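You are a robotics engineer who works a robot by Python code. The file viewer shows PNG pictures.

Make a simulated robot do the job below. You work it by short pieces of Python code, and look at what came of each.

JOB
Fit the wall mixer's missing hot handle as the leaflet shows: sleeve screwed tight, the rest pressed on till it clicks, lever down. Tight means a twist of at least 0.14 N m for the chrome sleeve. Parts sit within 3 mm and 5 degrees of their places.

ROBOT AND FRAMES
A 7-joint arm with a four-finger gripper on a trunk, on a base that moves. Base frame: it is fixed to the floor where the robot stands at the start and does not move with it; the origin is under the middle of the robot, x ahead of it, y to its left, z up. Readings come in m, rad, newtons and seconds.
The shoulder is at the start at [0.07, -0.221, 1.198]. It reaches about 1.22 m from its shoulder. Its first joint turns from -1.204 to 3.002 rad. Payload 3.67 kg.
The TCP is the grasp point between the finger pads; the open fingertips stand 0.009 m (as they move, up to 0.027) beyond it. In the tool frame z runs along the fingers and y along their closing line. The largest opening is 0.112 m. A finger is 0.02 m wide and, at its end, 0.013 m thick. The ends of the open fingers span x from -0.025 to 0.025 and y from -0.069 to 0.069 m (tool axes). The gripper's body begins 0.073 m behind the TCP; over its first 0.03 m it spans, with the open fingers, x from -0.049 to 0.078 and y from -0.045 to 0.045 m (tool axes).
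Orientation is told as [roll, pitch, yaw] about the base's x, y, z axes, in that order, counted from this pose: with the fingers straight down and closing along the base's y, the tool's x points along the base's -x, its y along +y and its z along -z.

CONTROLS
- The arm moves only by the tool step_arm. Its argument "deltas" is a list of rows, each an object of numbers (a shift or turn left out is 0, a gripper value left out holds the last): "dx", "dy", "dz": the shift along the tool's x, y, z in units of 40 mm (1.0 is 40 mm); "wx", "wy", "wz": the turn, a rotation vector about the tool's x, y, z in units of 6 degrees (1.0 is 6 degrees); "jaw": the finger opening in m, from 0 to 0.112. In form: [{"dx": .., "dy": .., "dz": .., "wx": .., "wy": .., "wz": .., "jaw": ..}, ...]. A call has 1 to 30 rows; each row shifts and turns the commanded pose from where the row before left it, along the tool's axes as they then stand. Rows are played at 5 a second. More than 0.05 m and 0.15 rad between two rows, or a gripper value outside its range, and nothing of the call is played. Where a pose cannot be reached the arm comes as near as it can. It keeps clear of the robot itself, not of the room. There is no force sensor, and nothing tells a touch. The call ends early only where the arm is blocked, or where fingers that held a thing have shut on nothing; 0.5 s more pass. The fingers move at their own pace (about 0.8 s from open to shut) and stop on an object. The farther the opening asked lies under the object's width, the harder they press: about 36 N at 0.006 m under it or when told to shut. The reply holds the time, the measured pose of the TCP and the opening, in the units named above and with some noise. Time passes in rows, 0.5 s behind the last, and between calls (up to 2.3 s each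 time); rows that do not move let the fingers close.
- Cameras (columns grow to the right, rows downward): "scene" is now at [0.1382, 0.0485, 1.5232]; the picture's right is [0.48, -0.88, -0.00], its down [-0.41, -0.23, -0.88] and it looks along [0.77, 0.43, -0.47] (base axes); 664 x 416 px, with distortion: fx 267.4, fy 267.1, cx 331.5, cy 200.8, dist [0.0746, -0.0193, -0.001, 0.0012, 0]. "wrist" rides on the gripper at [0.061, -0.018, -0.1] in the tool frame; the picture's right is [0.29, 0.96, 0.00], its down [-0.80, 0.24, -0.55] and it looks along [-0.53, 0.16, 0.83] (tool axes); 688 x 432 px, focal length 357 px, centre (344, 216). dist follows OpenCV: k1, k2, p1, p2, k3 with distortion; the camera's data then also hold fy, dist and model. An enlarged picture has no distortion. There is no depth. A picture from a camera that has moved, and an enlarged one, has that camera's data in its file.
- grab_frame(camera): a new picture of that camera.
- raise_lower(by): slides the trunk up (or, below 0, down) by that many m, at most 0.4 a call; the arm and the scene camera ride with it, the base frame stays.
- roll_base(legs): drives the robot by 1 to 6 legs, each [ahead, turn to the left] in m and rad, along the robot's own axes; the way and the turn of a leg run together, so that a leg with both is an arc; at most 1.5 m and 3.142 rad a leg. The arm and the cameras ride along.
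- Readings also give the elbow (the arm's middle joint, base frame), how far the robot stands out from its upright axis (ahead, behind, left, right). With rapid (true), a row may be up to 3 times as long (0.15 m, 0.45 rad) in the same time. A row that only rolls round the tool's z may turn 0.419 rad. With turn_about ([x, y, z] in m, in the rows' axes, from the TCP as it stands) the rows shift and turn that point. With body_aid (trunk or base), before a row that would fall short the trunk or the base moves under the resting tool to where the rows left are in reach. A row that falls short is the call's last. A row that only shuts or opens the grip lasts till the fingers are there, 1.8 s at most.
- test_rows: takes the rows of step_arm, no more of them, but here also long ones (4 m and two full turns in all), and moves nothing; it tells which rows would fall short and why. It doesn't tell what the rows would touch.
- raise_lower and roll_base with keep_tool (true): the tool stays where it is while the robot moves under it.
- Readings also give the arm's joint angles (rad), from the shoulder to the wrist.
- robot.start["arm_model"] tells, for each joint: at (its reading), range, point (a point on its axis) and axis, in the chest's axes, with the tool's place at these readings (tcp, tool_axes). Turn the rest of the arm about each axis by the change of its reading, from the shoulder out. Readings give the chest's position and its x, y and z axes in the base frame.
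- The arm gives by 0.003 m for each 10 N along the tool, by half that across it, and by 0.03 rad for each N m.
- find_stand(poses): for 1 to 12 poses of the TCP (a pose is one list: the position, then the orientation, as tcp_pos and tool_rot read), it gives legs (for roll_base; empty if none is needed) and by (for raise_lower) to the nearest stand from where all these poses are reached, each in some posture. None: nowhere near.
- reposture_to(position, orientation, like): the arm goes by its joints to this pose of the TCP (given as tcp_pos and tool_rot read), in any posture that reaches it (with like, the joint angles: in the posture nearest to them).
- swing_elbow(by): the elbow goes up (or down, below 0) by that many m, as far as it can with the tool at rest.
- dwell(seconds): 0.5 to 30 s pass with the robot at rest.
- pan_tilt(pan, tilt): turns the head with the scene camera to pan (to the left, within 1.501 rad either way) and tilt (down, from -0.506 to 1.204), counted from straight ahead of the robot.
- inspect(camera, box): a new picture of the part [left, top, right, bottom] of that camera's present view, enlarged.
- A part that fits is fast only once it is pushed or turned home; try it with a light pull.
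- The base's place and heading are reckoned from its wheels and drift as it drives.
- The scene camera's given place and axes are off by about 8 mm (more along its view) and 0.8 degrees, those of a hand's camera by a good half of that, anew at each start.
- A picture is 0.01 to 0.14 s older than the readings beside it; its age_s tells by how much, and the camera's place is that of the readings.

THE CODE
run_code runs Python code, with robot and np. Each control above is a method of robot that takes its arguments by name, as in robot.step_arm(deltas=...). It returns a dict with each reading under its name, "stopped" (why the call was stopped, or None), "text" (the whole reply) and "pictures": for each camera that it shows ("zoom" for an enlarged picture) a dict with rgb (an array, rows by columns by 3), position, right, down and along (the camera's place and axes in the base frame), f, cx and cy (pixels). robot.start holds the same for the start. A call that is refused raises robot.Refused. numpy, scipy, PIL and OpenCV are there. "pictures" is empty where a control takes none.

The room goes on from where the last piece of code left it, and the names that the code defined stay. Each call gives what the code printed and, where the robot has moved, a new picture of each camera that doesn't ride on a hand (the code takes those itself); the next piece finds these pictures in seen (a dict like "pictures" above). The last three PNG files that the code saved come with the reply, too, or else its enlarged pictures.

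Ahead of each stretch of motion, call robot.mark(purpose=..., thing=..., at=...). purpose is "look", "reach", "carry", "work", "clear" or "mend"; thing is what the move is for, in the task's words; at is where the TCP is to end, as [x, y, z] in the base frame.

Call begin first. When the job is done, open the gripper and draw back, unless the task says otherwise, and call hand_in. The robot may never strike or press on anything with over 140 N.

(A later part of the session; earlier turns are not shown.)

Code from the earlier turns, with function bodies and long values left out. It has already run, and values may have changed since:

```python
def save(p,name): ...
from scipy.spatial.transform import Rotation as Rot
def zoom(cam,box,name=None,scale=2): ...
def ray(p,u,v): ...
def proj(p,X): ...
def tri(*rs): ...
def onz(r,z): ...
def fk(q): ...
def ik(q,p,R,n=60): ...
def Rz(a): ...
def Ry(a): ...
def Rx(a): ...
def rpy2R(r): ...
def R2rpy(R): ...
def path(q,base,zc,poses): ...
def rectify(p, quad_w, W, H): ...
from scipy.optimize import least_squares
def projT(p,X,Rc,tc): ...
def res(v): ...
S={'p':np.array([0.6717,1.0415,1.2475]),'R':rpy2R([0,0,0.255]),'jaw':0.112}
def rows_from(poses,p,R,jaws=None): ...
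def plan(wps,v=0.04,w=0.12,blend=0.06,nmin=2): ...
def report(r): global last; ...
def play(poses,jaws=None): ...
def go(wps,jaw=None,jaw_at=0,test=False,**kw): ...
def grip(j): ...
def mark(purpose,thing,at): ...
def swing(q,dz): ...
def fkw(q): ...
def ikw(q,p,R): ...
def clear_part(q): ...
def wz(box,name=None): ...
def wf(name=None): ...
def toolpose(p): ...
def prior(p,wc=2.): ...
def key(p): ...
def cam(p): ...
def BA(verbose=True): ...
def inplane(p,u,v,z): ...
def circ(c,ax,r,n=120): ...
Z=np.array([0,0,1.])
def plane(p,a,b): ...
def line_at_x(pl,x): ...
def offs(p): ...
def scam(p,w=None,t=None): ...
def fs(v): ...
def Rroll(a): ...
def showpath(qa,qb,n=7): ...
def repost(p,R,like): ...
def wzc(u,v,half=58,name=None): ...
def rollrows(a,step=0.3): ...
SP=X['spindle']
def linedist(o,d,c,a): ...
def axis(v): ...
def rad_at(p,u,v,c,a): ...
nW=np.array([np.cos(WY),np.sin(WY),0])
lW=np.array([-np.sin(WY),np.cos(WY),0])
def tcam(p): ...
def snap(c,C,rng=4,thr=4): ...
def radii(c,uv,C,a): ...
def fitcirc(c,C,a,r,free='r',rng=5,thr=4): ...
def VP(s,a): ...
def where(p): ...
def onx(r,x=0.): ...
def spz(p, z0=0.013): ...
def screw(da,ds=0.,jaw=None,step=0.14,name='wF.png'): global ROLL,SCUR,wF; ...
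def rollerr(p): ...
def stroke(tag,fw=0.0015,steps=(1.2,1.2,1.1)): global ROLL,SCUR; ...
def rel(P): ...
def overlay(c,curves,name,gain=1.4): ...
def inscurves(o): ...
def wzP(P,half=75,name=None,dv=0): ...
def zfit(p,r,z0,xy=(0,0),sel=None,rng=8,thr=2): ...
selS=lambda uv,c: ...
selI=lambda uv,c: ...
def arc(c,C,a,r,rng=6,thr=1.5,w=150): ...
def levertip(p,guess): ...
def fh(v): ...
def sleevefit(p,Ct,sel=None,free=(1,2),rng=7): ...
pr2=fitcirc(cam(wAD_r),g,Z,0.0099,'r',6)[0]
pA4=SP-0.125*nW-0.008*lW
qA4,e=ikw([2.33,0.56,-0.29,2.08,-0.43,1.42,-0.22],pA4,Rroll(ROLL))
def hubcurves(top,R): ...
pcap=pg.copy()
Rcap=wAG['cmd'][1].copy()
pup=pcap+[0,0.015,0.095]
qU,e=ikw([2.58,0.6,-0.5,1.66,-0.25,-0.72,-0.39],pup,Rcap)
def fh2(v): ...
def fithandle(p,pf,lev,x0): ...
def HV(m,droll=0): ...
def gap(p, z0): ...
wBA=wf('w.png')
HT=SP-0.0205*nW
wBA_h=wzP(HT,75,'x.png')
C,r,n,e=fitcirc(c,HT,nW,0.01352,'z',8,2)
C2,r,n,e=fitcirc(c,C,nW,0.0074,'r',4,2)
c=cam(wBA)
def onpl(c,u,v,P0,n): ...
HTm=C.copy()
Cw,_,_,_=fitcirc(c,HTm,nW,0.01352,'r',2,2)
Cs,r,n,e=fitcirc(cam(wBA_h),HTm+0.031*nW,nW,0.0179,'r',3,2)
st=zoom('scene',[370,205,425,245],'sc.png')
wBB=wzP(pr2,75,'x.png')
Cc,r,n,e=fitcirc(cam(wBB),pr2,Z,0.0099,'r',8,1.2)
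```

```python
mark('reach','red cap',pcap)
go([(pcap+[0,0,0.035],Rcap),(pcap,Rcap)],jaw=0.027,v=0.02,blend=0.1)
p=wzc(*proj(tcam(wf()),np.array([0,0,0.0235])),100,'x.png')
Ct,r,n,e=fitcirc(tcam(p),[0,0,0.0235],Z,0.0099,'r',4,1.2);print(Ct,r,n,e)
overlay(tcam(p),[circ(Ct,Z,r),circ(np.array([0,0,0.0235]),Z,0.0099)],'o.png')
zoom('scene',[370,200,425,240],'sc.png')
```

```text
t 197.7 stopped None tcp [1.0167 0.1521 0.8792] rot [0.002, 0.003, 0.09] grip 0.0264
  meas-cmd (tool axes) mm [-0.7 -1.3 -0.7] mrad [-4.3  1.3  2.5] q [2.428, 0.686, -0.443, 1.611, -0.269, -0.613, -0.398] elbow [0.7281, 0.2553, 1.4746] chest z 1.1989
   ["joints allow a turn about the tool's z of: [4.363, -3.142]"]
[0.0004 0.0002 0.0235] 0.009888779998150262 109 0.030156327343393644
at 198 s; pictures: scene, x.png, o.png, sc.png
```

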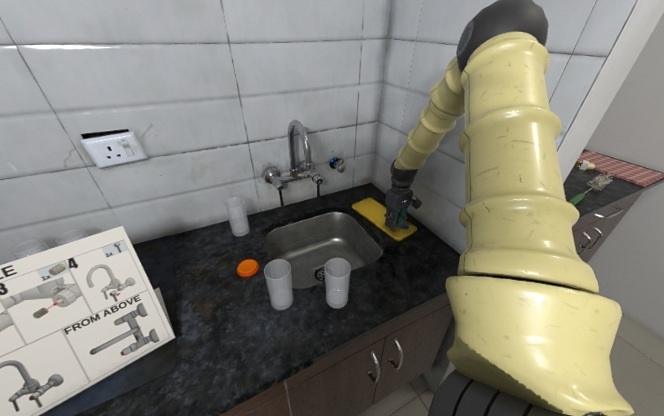

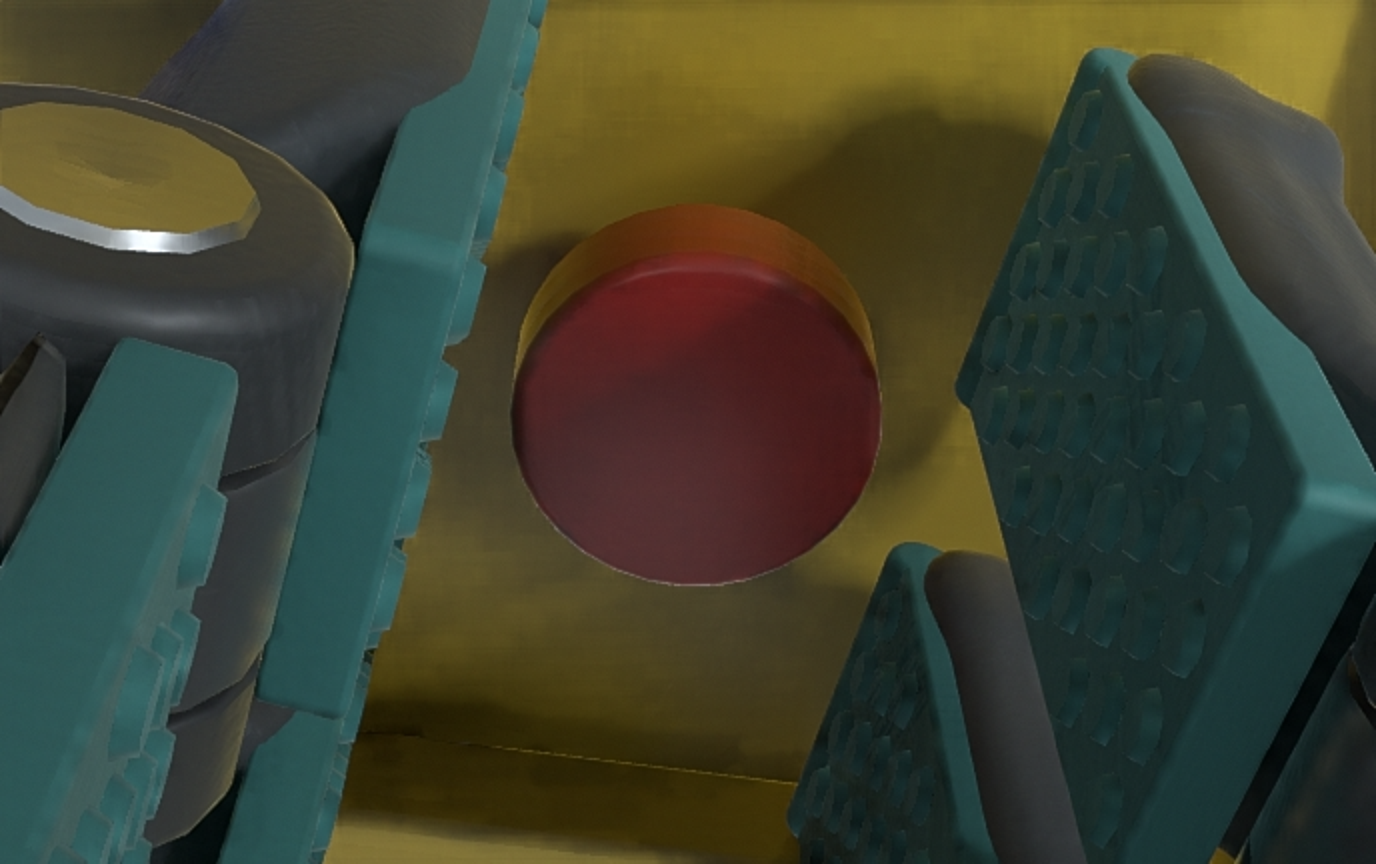

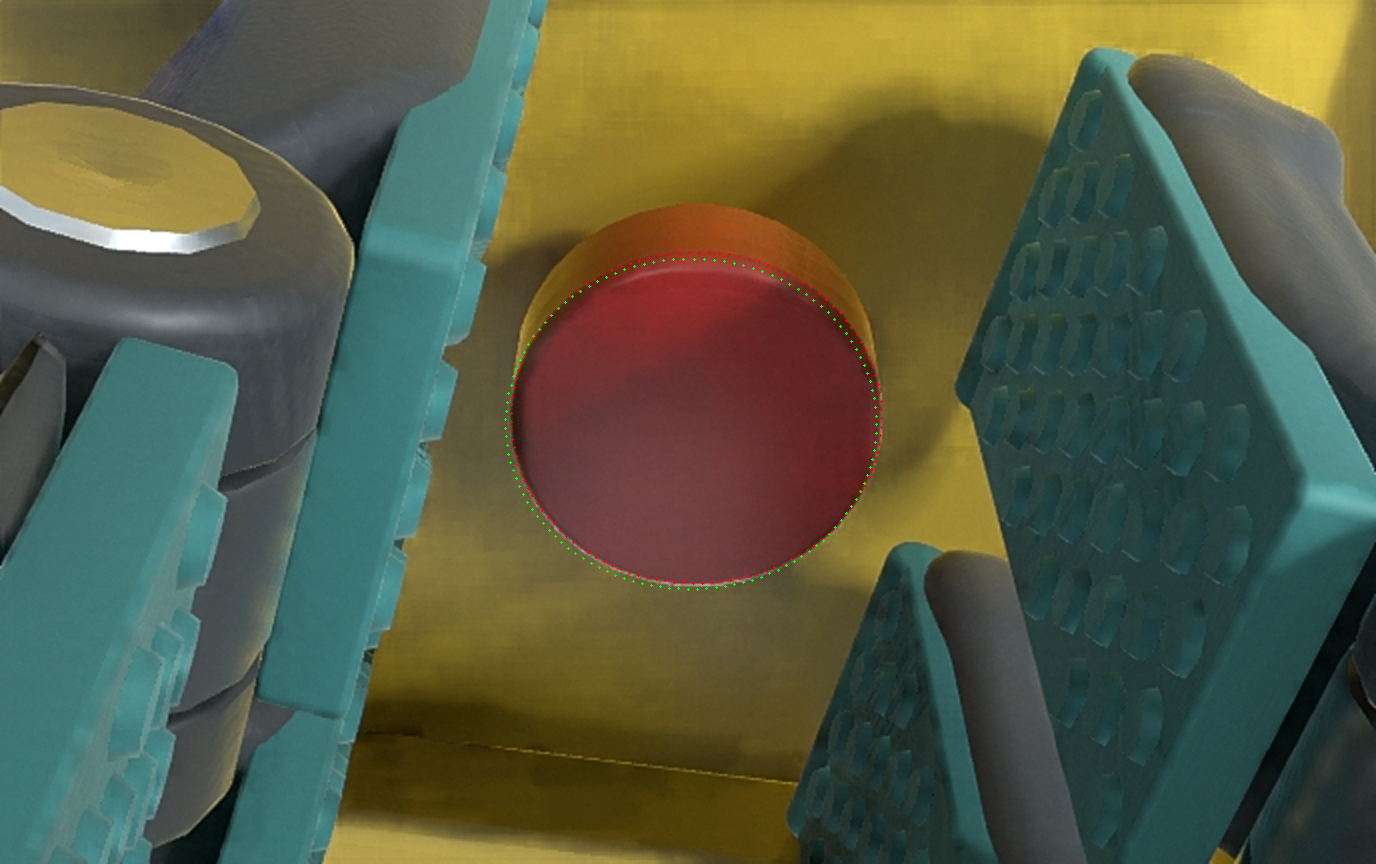

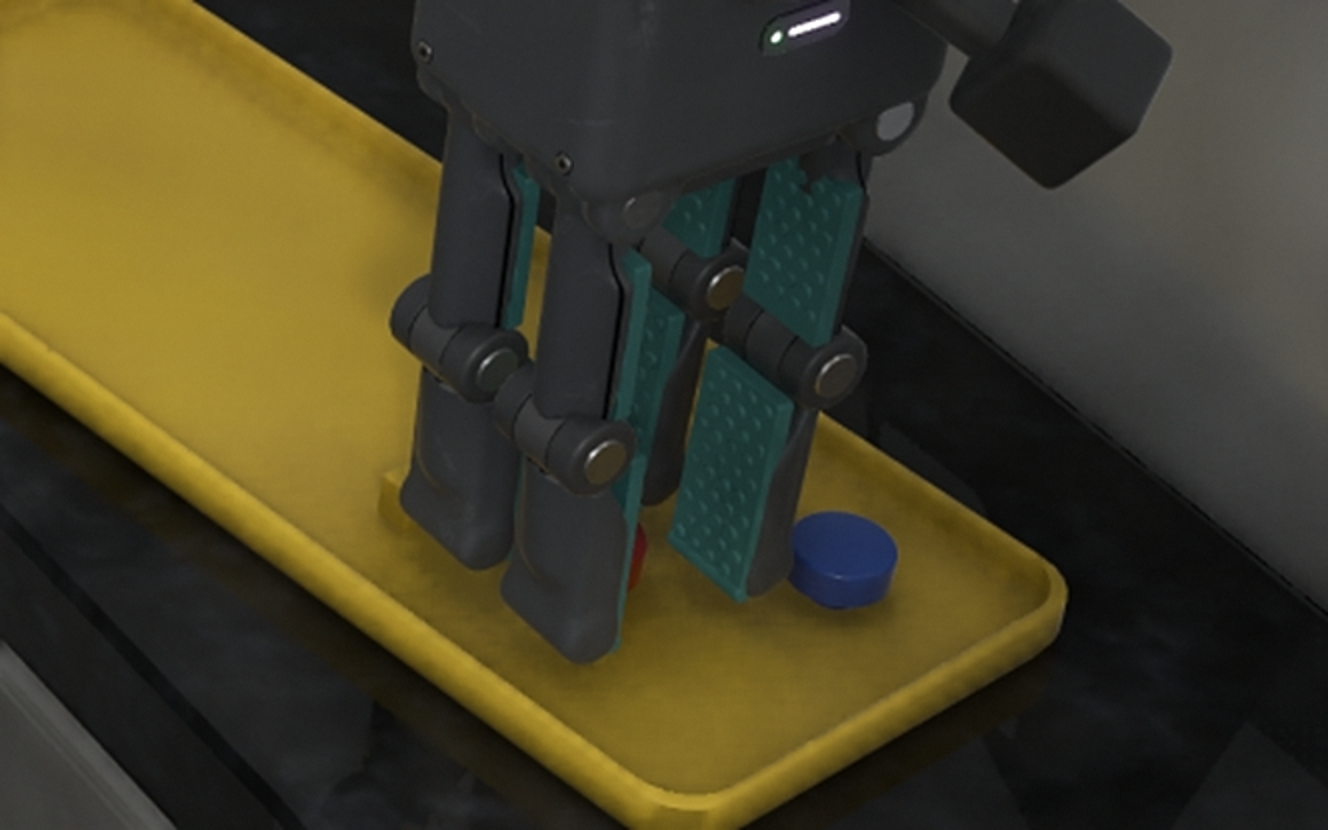

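```python
grip(0.010)
UVc=proj(tcam(wf()),np.array([0,0,0.0235]))
p=wzc(*UVc,100,'x0.png')
Ct,r,n,e=fitcirc(tcam(p),[0,0,0.0235],Z,0.0099,'r',4,1.2);print(Ct,r,n,e)
if np.hypot(*Ct[:2])<0.001 and abs(r-0.0099)<0.0003:
    ROLL=-0.2
    mark('carry','red cap',SP-0.060*nW)
    go([(S['p']+[0,0,0.035],S['R']),(S['p']+[0,0.02,0.10],S['R'])],v=0.03,blend=0.1)
    p=wzc(*UVc,100)
    Ct,r,n,e=fitcirc(tcam(p),[0,0,0.0235],Z,0.0099,'r',4,1.2);print(Ct,r,n,e)
    if np.hypot(*Ct[:2])<0.001 and n>50:
        repost(pA4,Rroll(ROLL),qA4)
        wBC=wzc(*UVc,100,'x.png')
        Ct,r,n,e=fitcirc(tcam(wBC),[0,0,0.0235],Z,0.0099,'r',4,1.2);print(Ct,r,n,e)
        wBC_h=wzP(HT,75,'h.png')
```

```text
t 198.2 stopped None tcp [1.015  0.1538 0.8782] rot [0.002, 0.005, 0.09] grip 0.0172
  meas-cmd (tool axes) mm [0.8 0.6 0.3] mrad [-4.3  3.3  2.5] q [2.428, 0.684, -0.443, 1.613, -0.269, -0.613, -0.398] elbow [0.7281, 0.2553, 1.4746] chest z 1.1989
   ["joints allow a turn about the tool's z of: [4.363, -3.142]"]
[ 0.0003 -0.0001  0.0235] 0.00992310126096686 87 0.06323746704558347
t 199.9 stopped None tcp [1.0166 0.1745 0.9797] rot [0.002, 0.005, 0.09] grip 0.0172
  meas-cmd (tool axes) mm [-0.8  1.1 -1.2] mrad [-4.3  3.3  2.5] q [2.581, 0.593, -0.496, 1.66, -0.25, -0.723, -0.386] elbow [0.6882, 0.2825, 1.5387] chest z 1.1989
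   ["joints allow a turn about the tool's z of: [4.363, -3.142]"]
[ 0.0002 -0.      0.0235] 0.00991458286486773 76 0.036224647691544126
t 204.1 stopped None tcp [1.1041 0.3689 1.0014] rot [-1.581, -1.37, 1.639] grip 0.0172
  meas-cmd (tool axes) mm [-0.5  0.6  0.6] mrad [ 4.1 -1.2 -0.8] q [2.309, 0.529, -0.302, 2.08, -0.4, 1.426, -0.253] elbow [0.7807, 0.3398, 1.4726] chest z 1.1976
[ 0.0003 -0.0002  0.0235] 0.010004549098238837 85 0.027077245429288355
at 204 s; pictures: scene, x0.png, x.png, h.png
```

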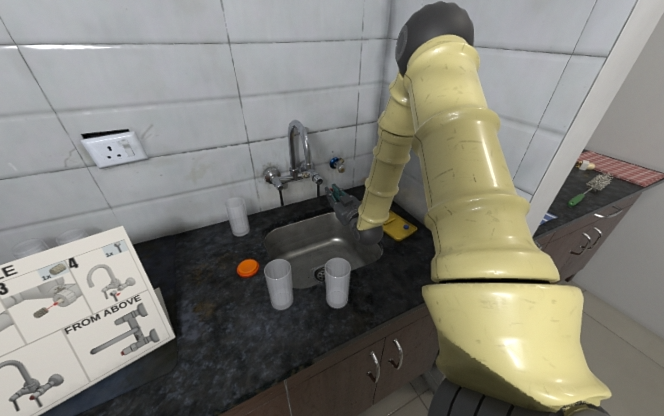

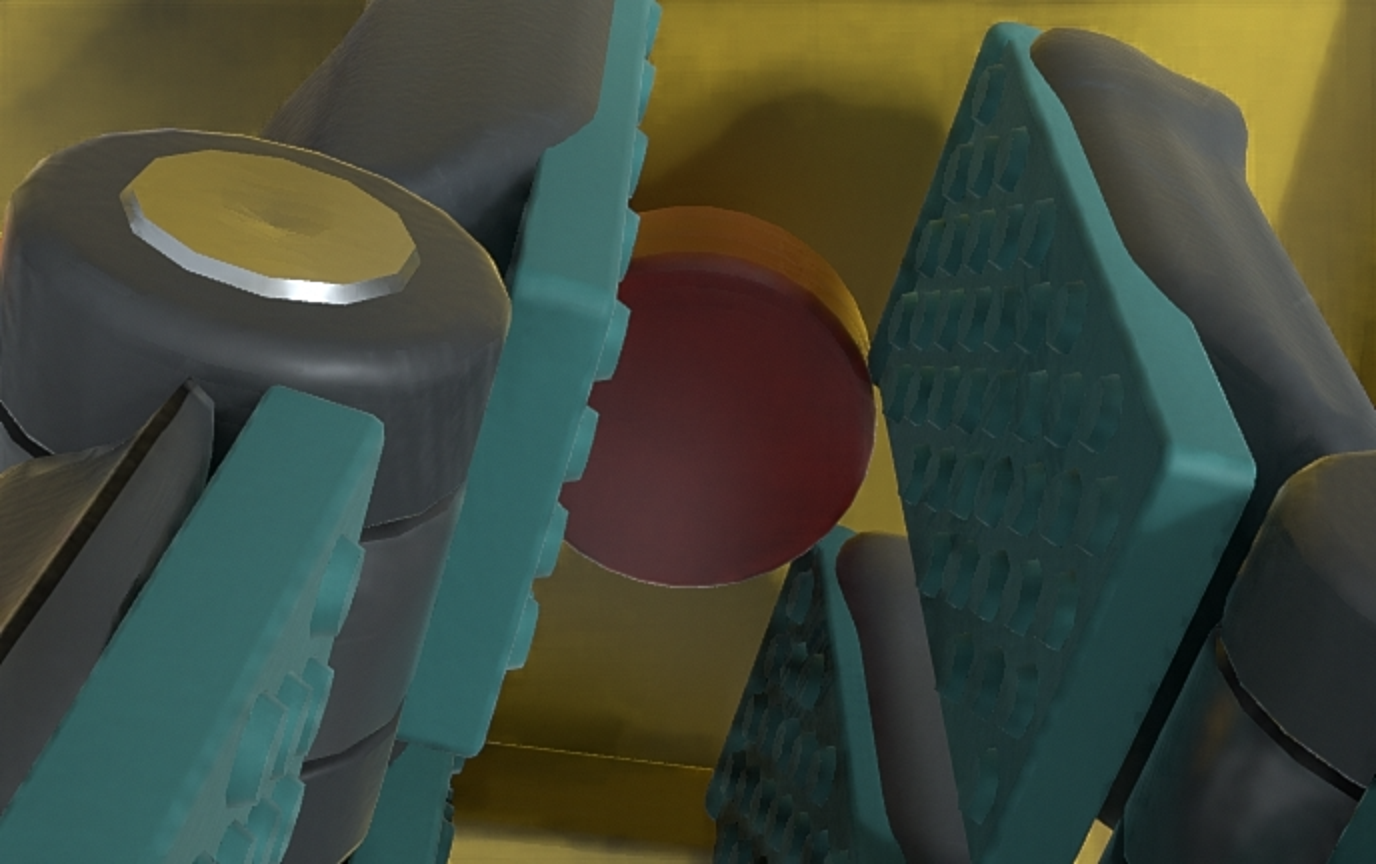

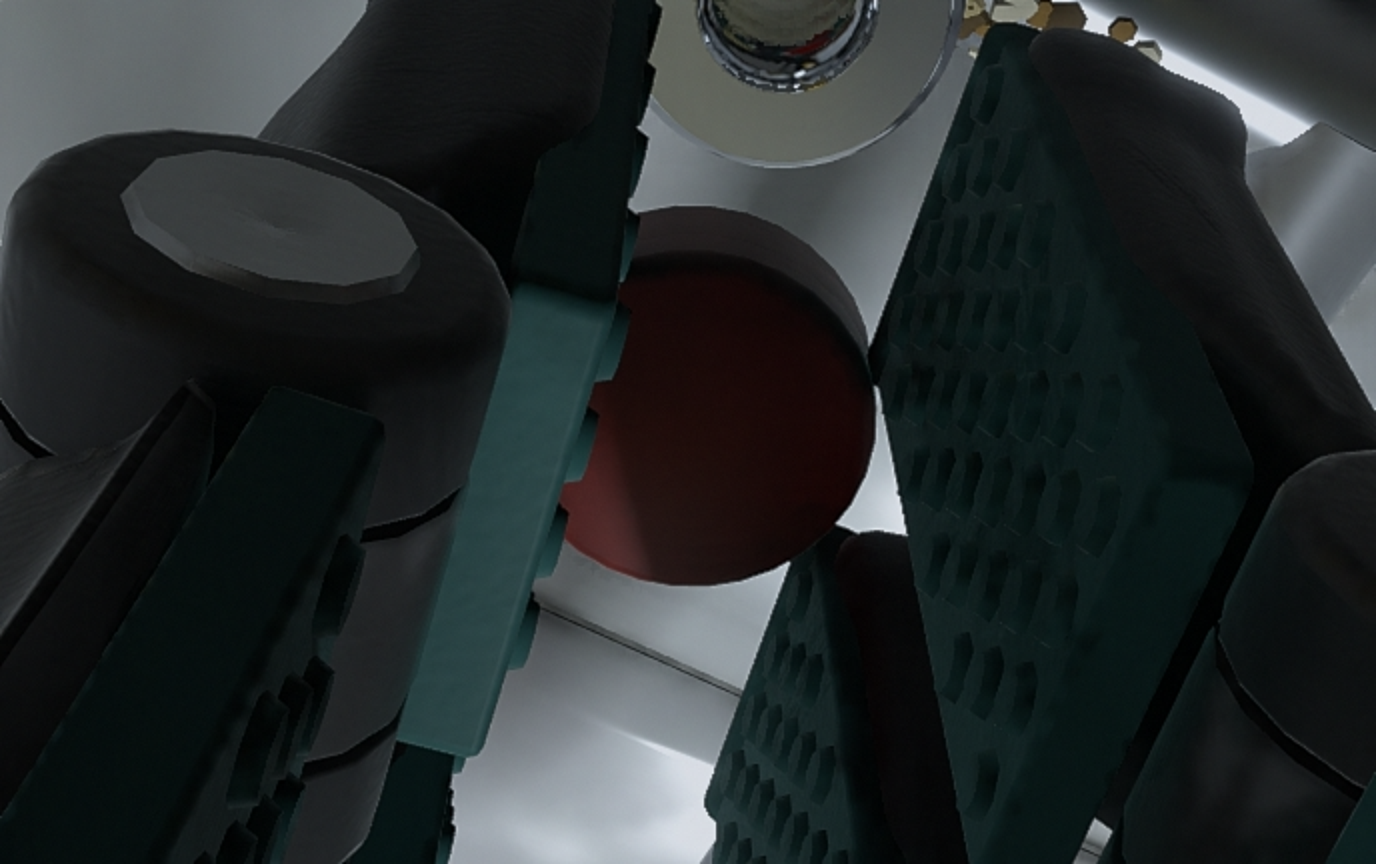

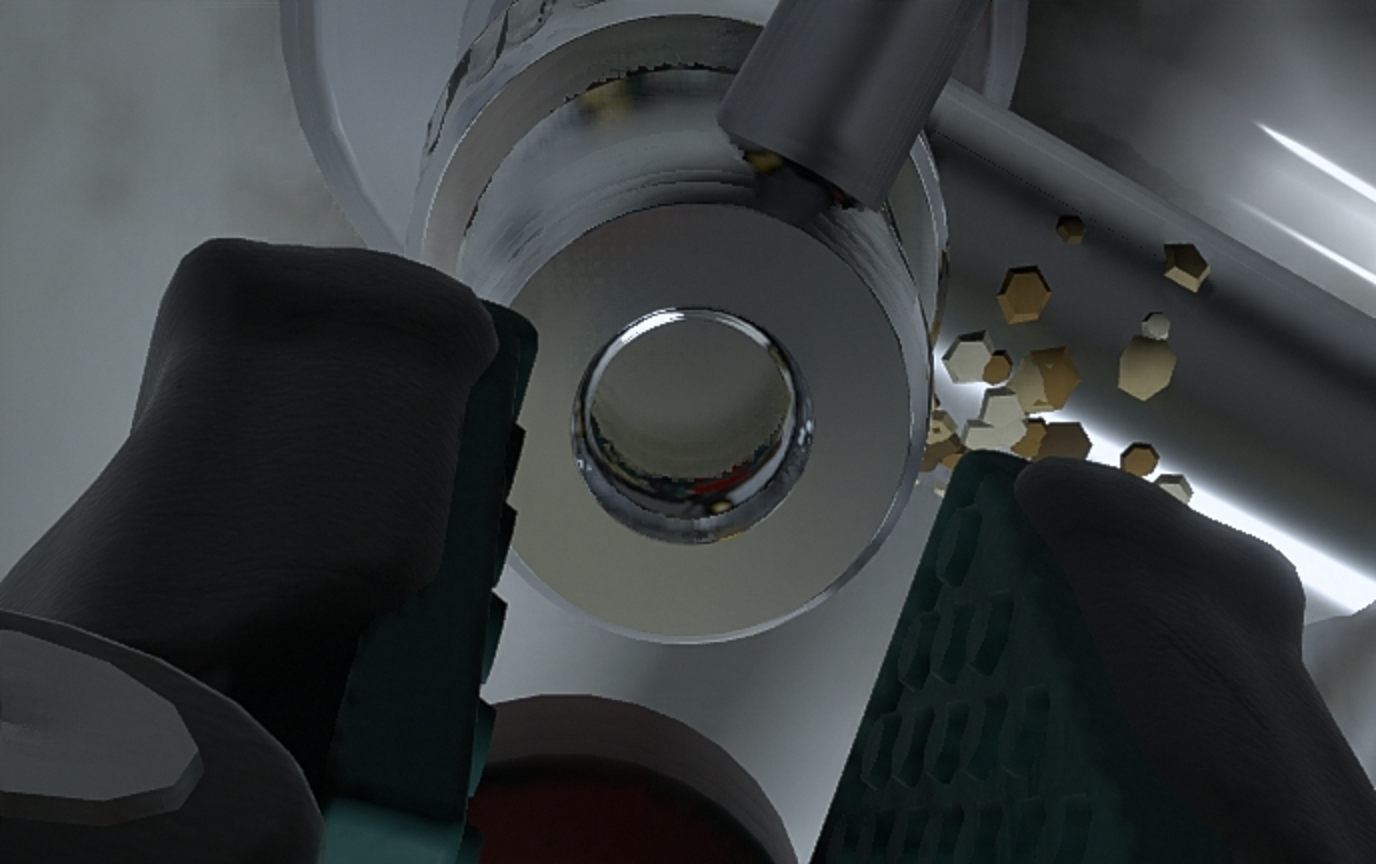

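```python
res=[];dps=[];drs=[]
for k in range(4):
    p=wBC_h if k==0 else wzP(HT,75)
    c=cam(p)
    C,r,n,e=fitcirc(c,HT,nW,0.0074,'r',8,2)
    C1,r1,n1,e1=fitcirc(c,C,nW,0.01352,'z',3,2)
    print(rel(C),r,n,e,'|',rel(C1),n1,e1);res.append(C);a,b=offs(p);dps.append(a);drs.append(b)
    print(np.round(1000*a,2),np.round(1000*Rot.from_matrix(b).as_rotvec(),1))
print(rel(S['p']))
```

```text
[-20.5    0.14  -0.02] 0.007246987050275506 99 0.05827920173844415 | [-19.07   0.38   0.25] 99 0.041735787820794054
[0.17 0.18 0.25] [-1.2 -2.2 -4.1]
[-20.5    0.14  -0.02] 0.007245471770649778 100 0.057746227513495035 | [-19.06   0.38   0.25] 101 0.042566534894684926
[0.17 0.18 0.25] [-1.2 -2.2 -4.1]
[-20.5    0.14  -0.02] 0.007244041308646225 100 0.05839037378475029 | [-19.04   0.38   0.26] 100 0.04609015716673225
[0.17 0.18 0.25] [-1.2 -2.2 -4.1]
[-20.5    0.14  -0.02] 0.00724505276618823 100 0.056350447841595125 | [-19.01   0.39   0.26] 100 0.05699430249375432
[0.17 0.18 0.25] [-1.2 -2.2 -4.1]
[-125.   -8.    0.]
at 204 s; pictures: 377_zoom.png, 379_zoom.png, 381_zoom.png
```

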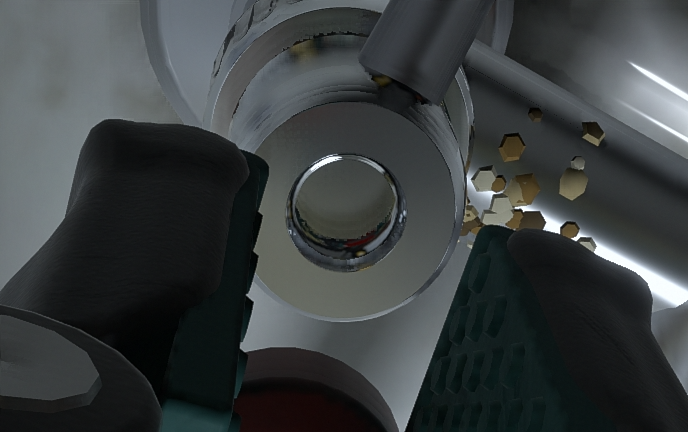

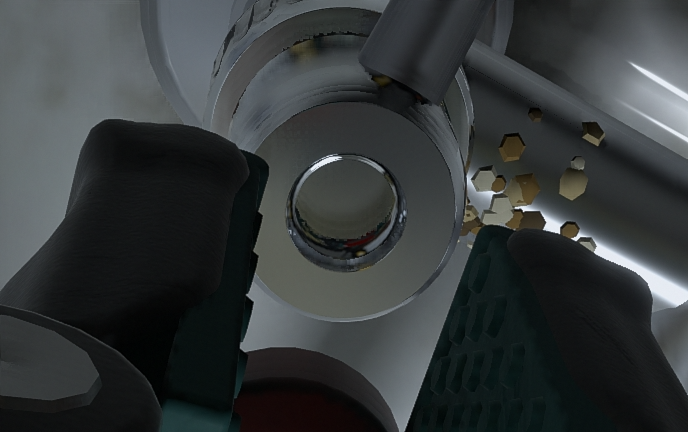

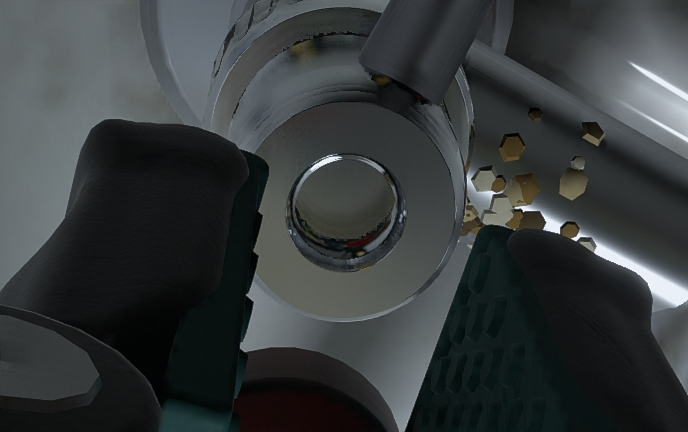

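```python
DP,DR=offs(wBC_h)
HT=SP-0.0197*nW+0.00027*lW+0.00013*Z
ADJ=0.00027*lW+0.00013*Z-Rroll(ROLL)@np.array([0.00025,-0.0001,0])
mark('carry','red cap',VP(-0.0497,ROLL)[0])
go([VP(-0.075,ROLL),VP(-0.0585,ROLL)],v=0.012,blend=0.1)
wBD=wzc(UVc[0]+5,UVc[1]-15,75,'x.png');where(wBD)
c=tcam(wBD)
Ch,r,n,e=fitcirc(c,[0,0,0.0388],Z,0.01352,'r',7,1.5);print(Ch,r,n,e)
overlay(c,[circ(Ch,Z,r),circ(np.array([0.00025,-0.0001,0.0388]),Z,0.01352),circ(np.array([0.00025,-0.0001,0.0388]),Z,0.0073),circ(np.array([0.00025,-0.0001,0.030]),Z,0.0099)],'o.png')
zoom('scene',[304,172,334,192],'sc.png')
```

```text
t 206.2 stopped None tcp [1.1698 0.381  1.0022] rot [-1.557, -1.376, 1.625] grip 0.0172
  meas-cmd (tool axes) mm [-1.2  0.3  0.6] mrad [-1.7  0.2  3.9] q [2.26, 0.503, -0.241, 1.939, -0.361, 1.316, -0.223] elbow [0.7945, 0.3603, 1.4562] chest z 1.1976
   ["joints allow a turn about the tool's z of: [4.189, -3.491]"]
s,left,up mm [array([-58.1,   0.7,   1.2]), array([-58.7,   0.5,   2.1])] cmd s -58.5 rot err [0.1 1.4 3.3]
[ 0.0001 -0.0002  0.0388] 0.013299523494234333 45 0.054411358901881174
at 206 s; pictures: scene, x.png, o.png, sc.png
```

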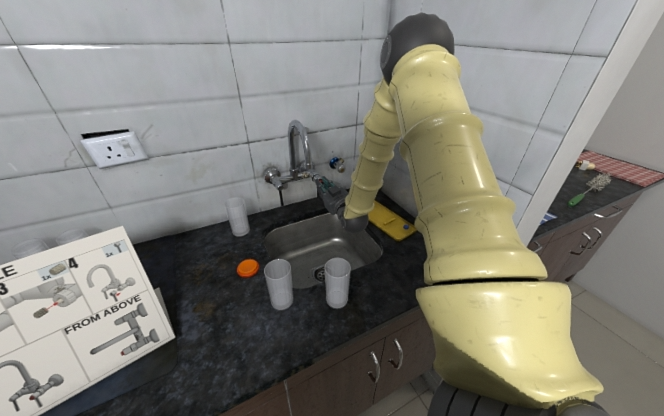

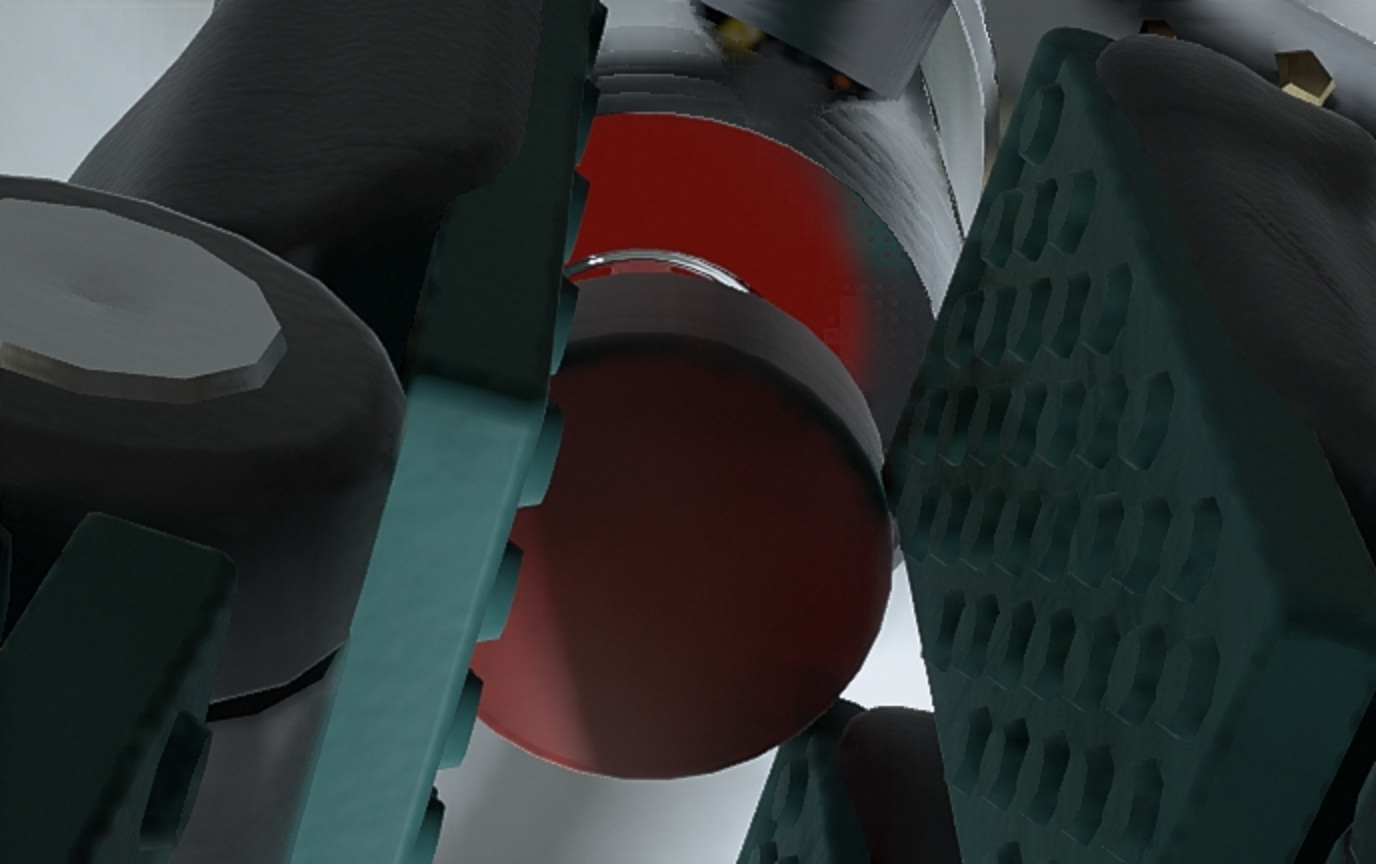

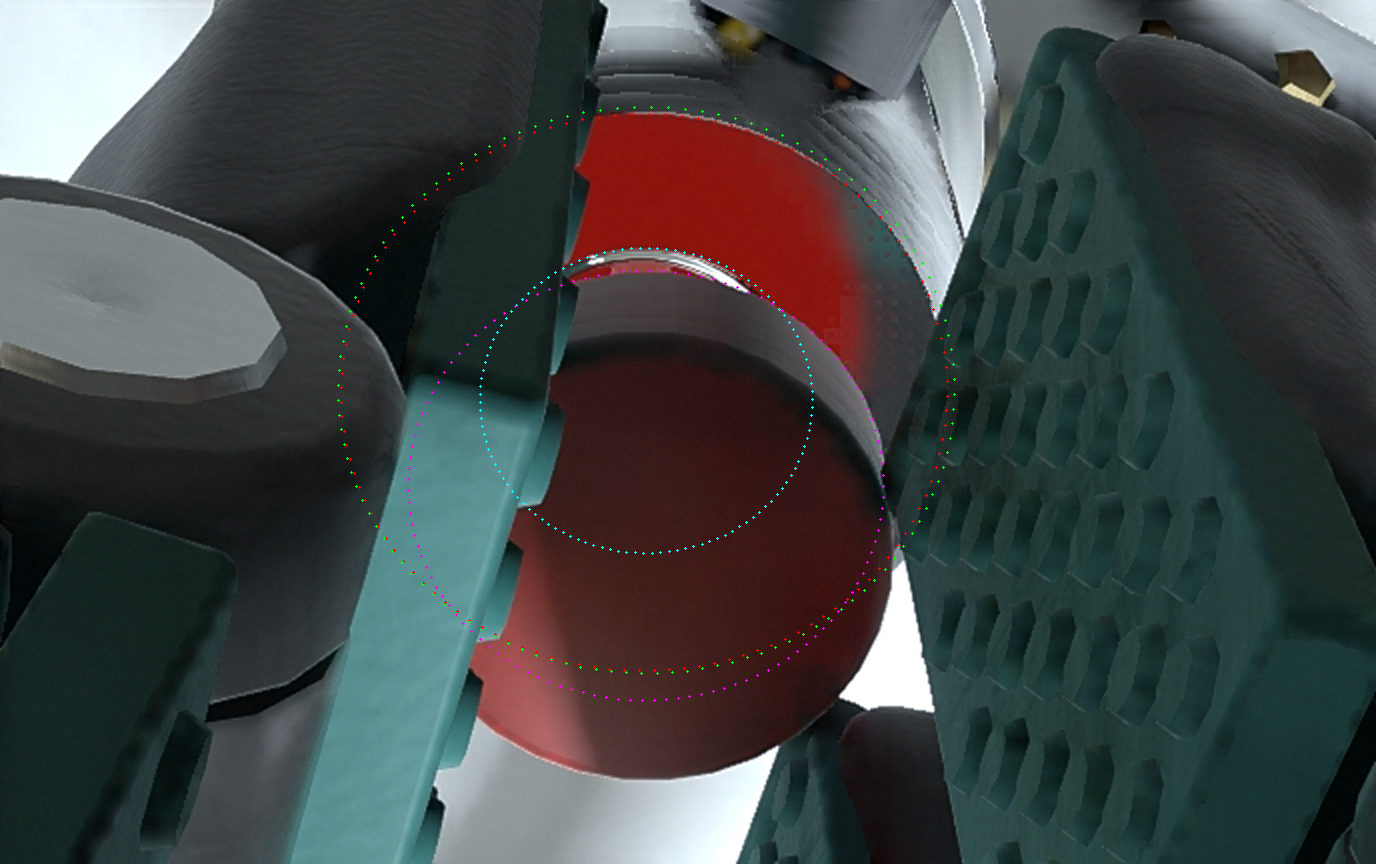

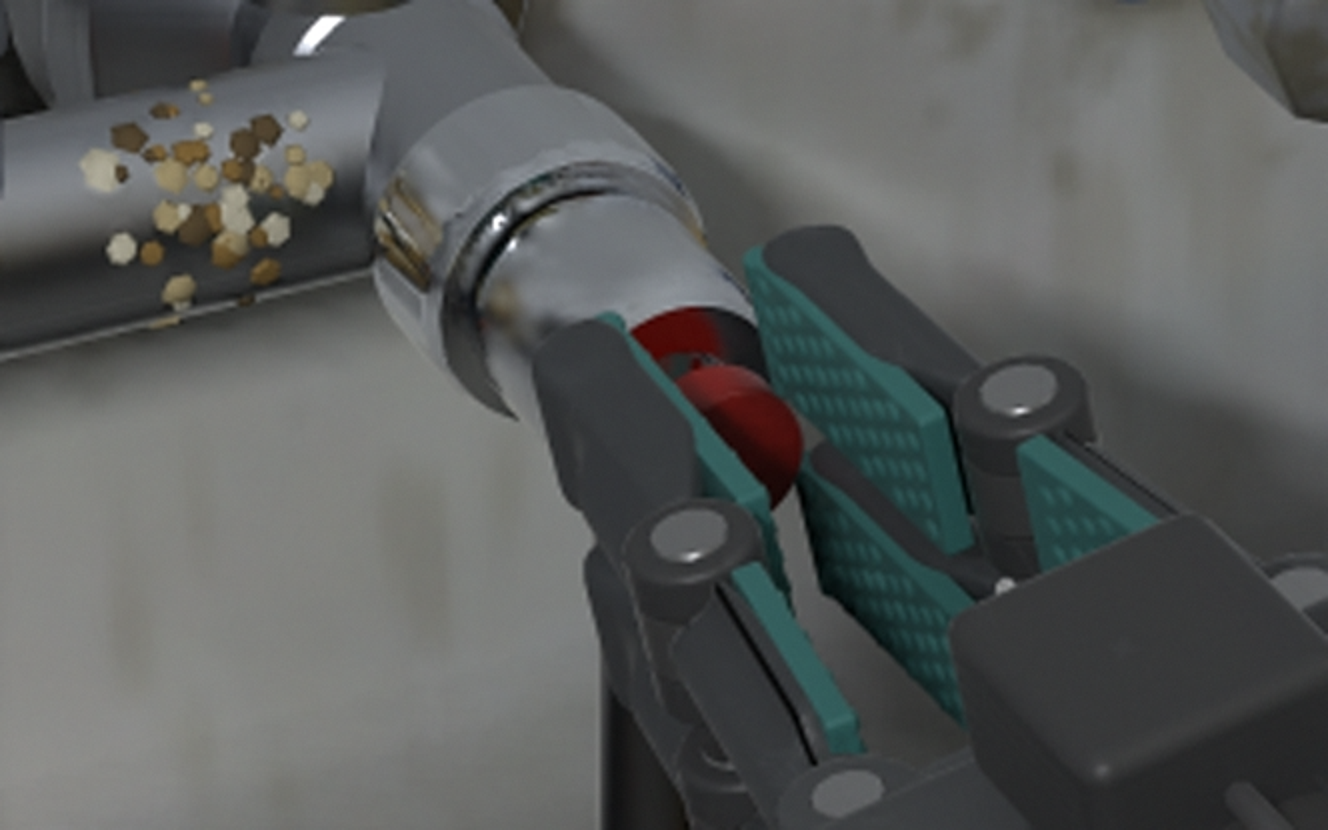

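```python
mark('work','red cap',VP(-0.0497,ROLL)[0])
go([VP(-0.0455,ROLL)],v=0.002)
def capchk(name='x.png'):
    p=wzc(UVc[0]+5,UVc[1]-15,75,name);where(p);c=tcam(p)
    uv=snap(c,circ(np.array([0.00025,-0.0001,0.0235]),Z,0.0099,240),8,2);m=proj(c,np.array([0,0,0.0235]));uv=uv[(uv[:,1]>m[1]+40)&(uv[:,0]>245)&(uv[:,0]<415)]
    zc_=least_squares(lambda v:1000*(radii(c,uv,np.array([0.00025,-0.0001,v[0]]),Z)-0.0099),[0.0235],loss='cauchy',f_scale=0.1,x_scale=0.001).x[0]
    uv=snap(c,circ(np.array([0,-0.0002,0.031]),Z,0.01345,240),14,2);uv=uv[(uv[:,1]<m[1]-60)&(uv[:,0]>300)&(uv[:,0]<455)]
    zh=least_squares(lambda v:1000*(radii(c,uv,np.array([0.0001,-0.0002,v[0]]),Z)-0.0133),[0.031],loss='cauchy',f_scale=0.1,x_scale=0.001).x[0]
    print('cap top z %.2f hub face z %.2f diff %.2f'%(1000*zc_,1000*zh,1000*(zh-zc_)),len(uv));return p
wBE=capchk()
zoom('scene',[304,172,334,192],'sc.png')
```

```text
t 208.1 stopped None tcp [1.1776 0.3814 1.0014] rot [-1.548, -1.375, 1.613] grip 0.0172
  meas-cmd (tool axes) mm [-0.4  0.4 -4.6] mrad [1.1 2.6 3. ] q [2.253, 0.499, -0.236, 1.916, -0.358, 1.299, -0.218] elbow [0.7979, 0.3592, 1.4556] chest z 1.1989
   ["joints allow a turn about the tool's z of: [4.189, -3.665]"]
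s,left,up mm [array([-50.3,   0.7,   0.4]), array([-50.6,  -0.7,   1.3])] cmd s -45.5 rot err [1.9 1.9 2.8]
cap top z 23.43 hub face z 30.78 diff 7.35 40
at 208 s; pictures: scene, x.png, sc.png
```

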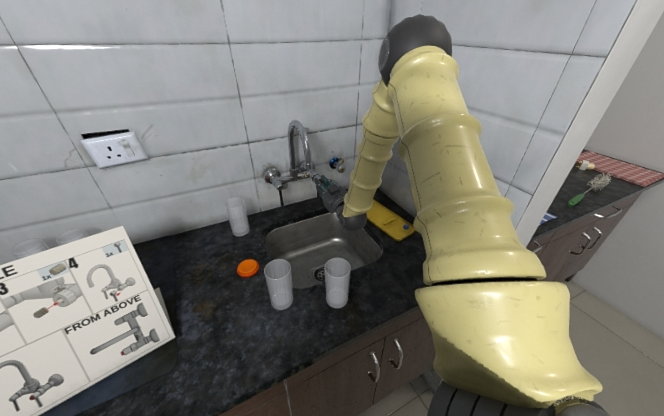

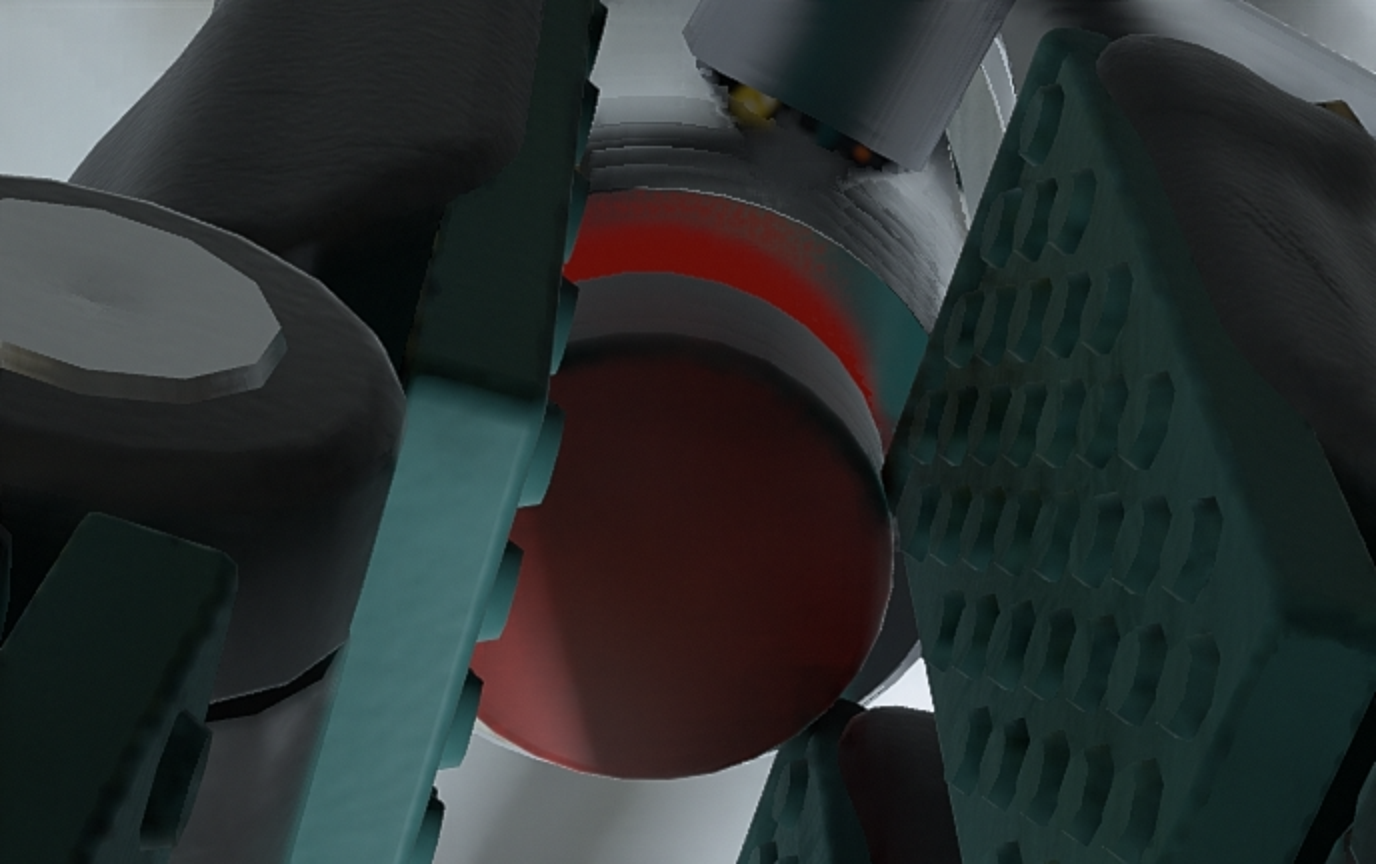

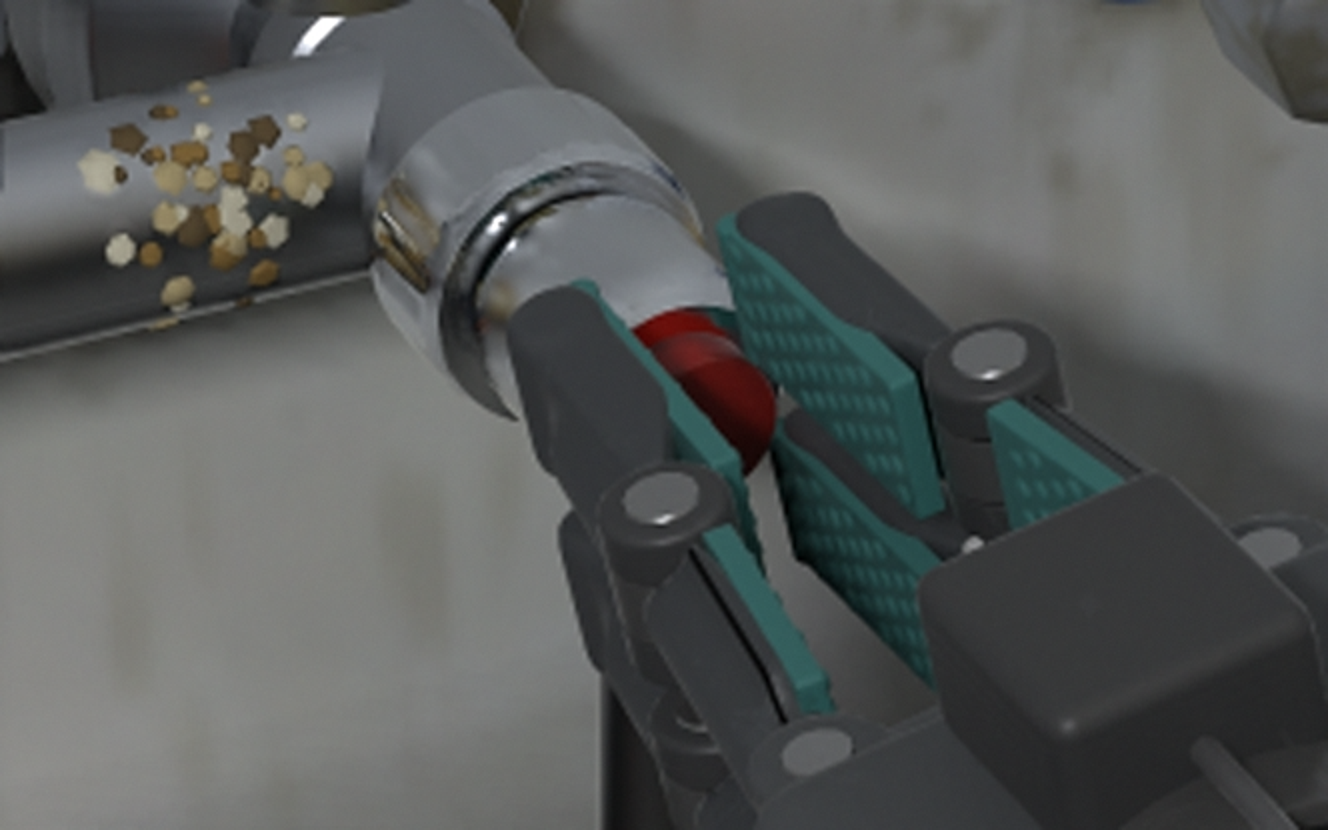

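```python
mark('work','red cap',VP(-0.0500,ROLL)[0])
go([VP(-0.0418,ROLL)],v=0.002)
wBF=capchk()
zoom('scene',[304,172,334,192],'sc.png')
```

```text
t 208.6 stopped None tcp [1.1777 0.3816 1.0013] rot [-1.549, -1.374, 1.612] grip 0.0172
  meas-cmd (tool axes) mm [-0.3  0.6 -8.2] mrad [3.  2.8 2. ] q [2.251, 0.499, -0.234, 1.915, -0.354, 1.297, -0.218] elbow [0.7974, 0.362, 1.4568] chest z 1.1982
   ["joints allow a turn about the tool's z of: [4.189, -3.665]"]
s,left,up mm [array([-50.2,   0.9,   0.3]), array([-50.5,   0. ,   1.9])] cmd s -41.8 rot err [3.6 3.5 3. ]
cap top z 23.41 hub face z 30.82 diff 7.41 40
at 209 s; pictures: scene, x.png, sc.png
```

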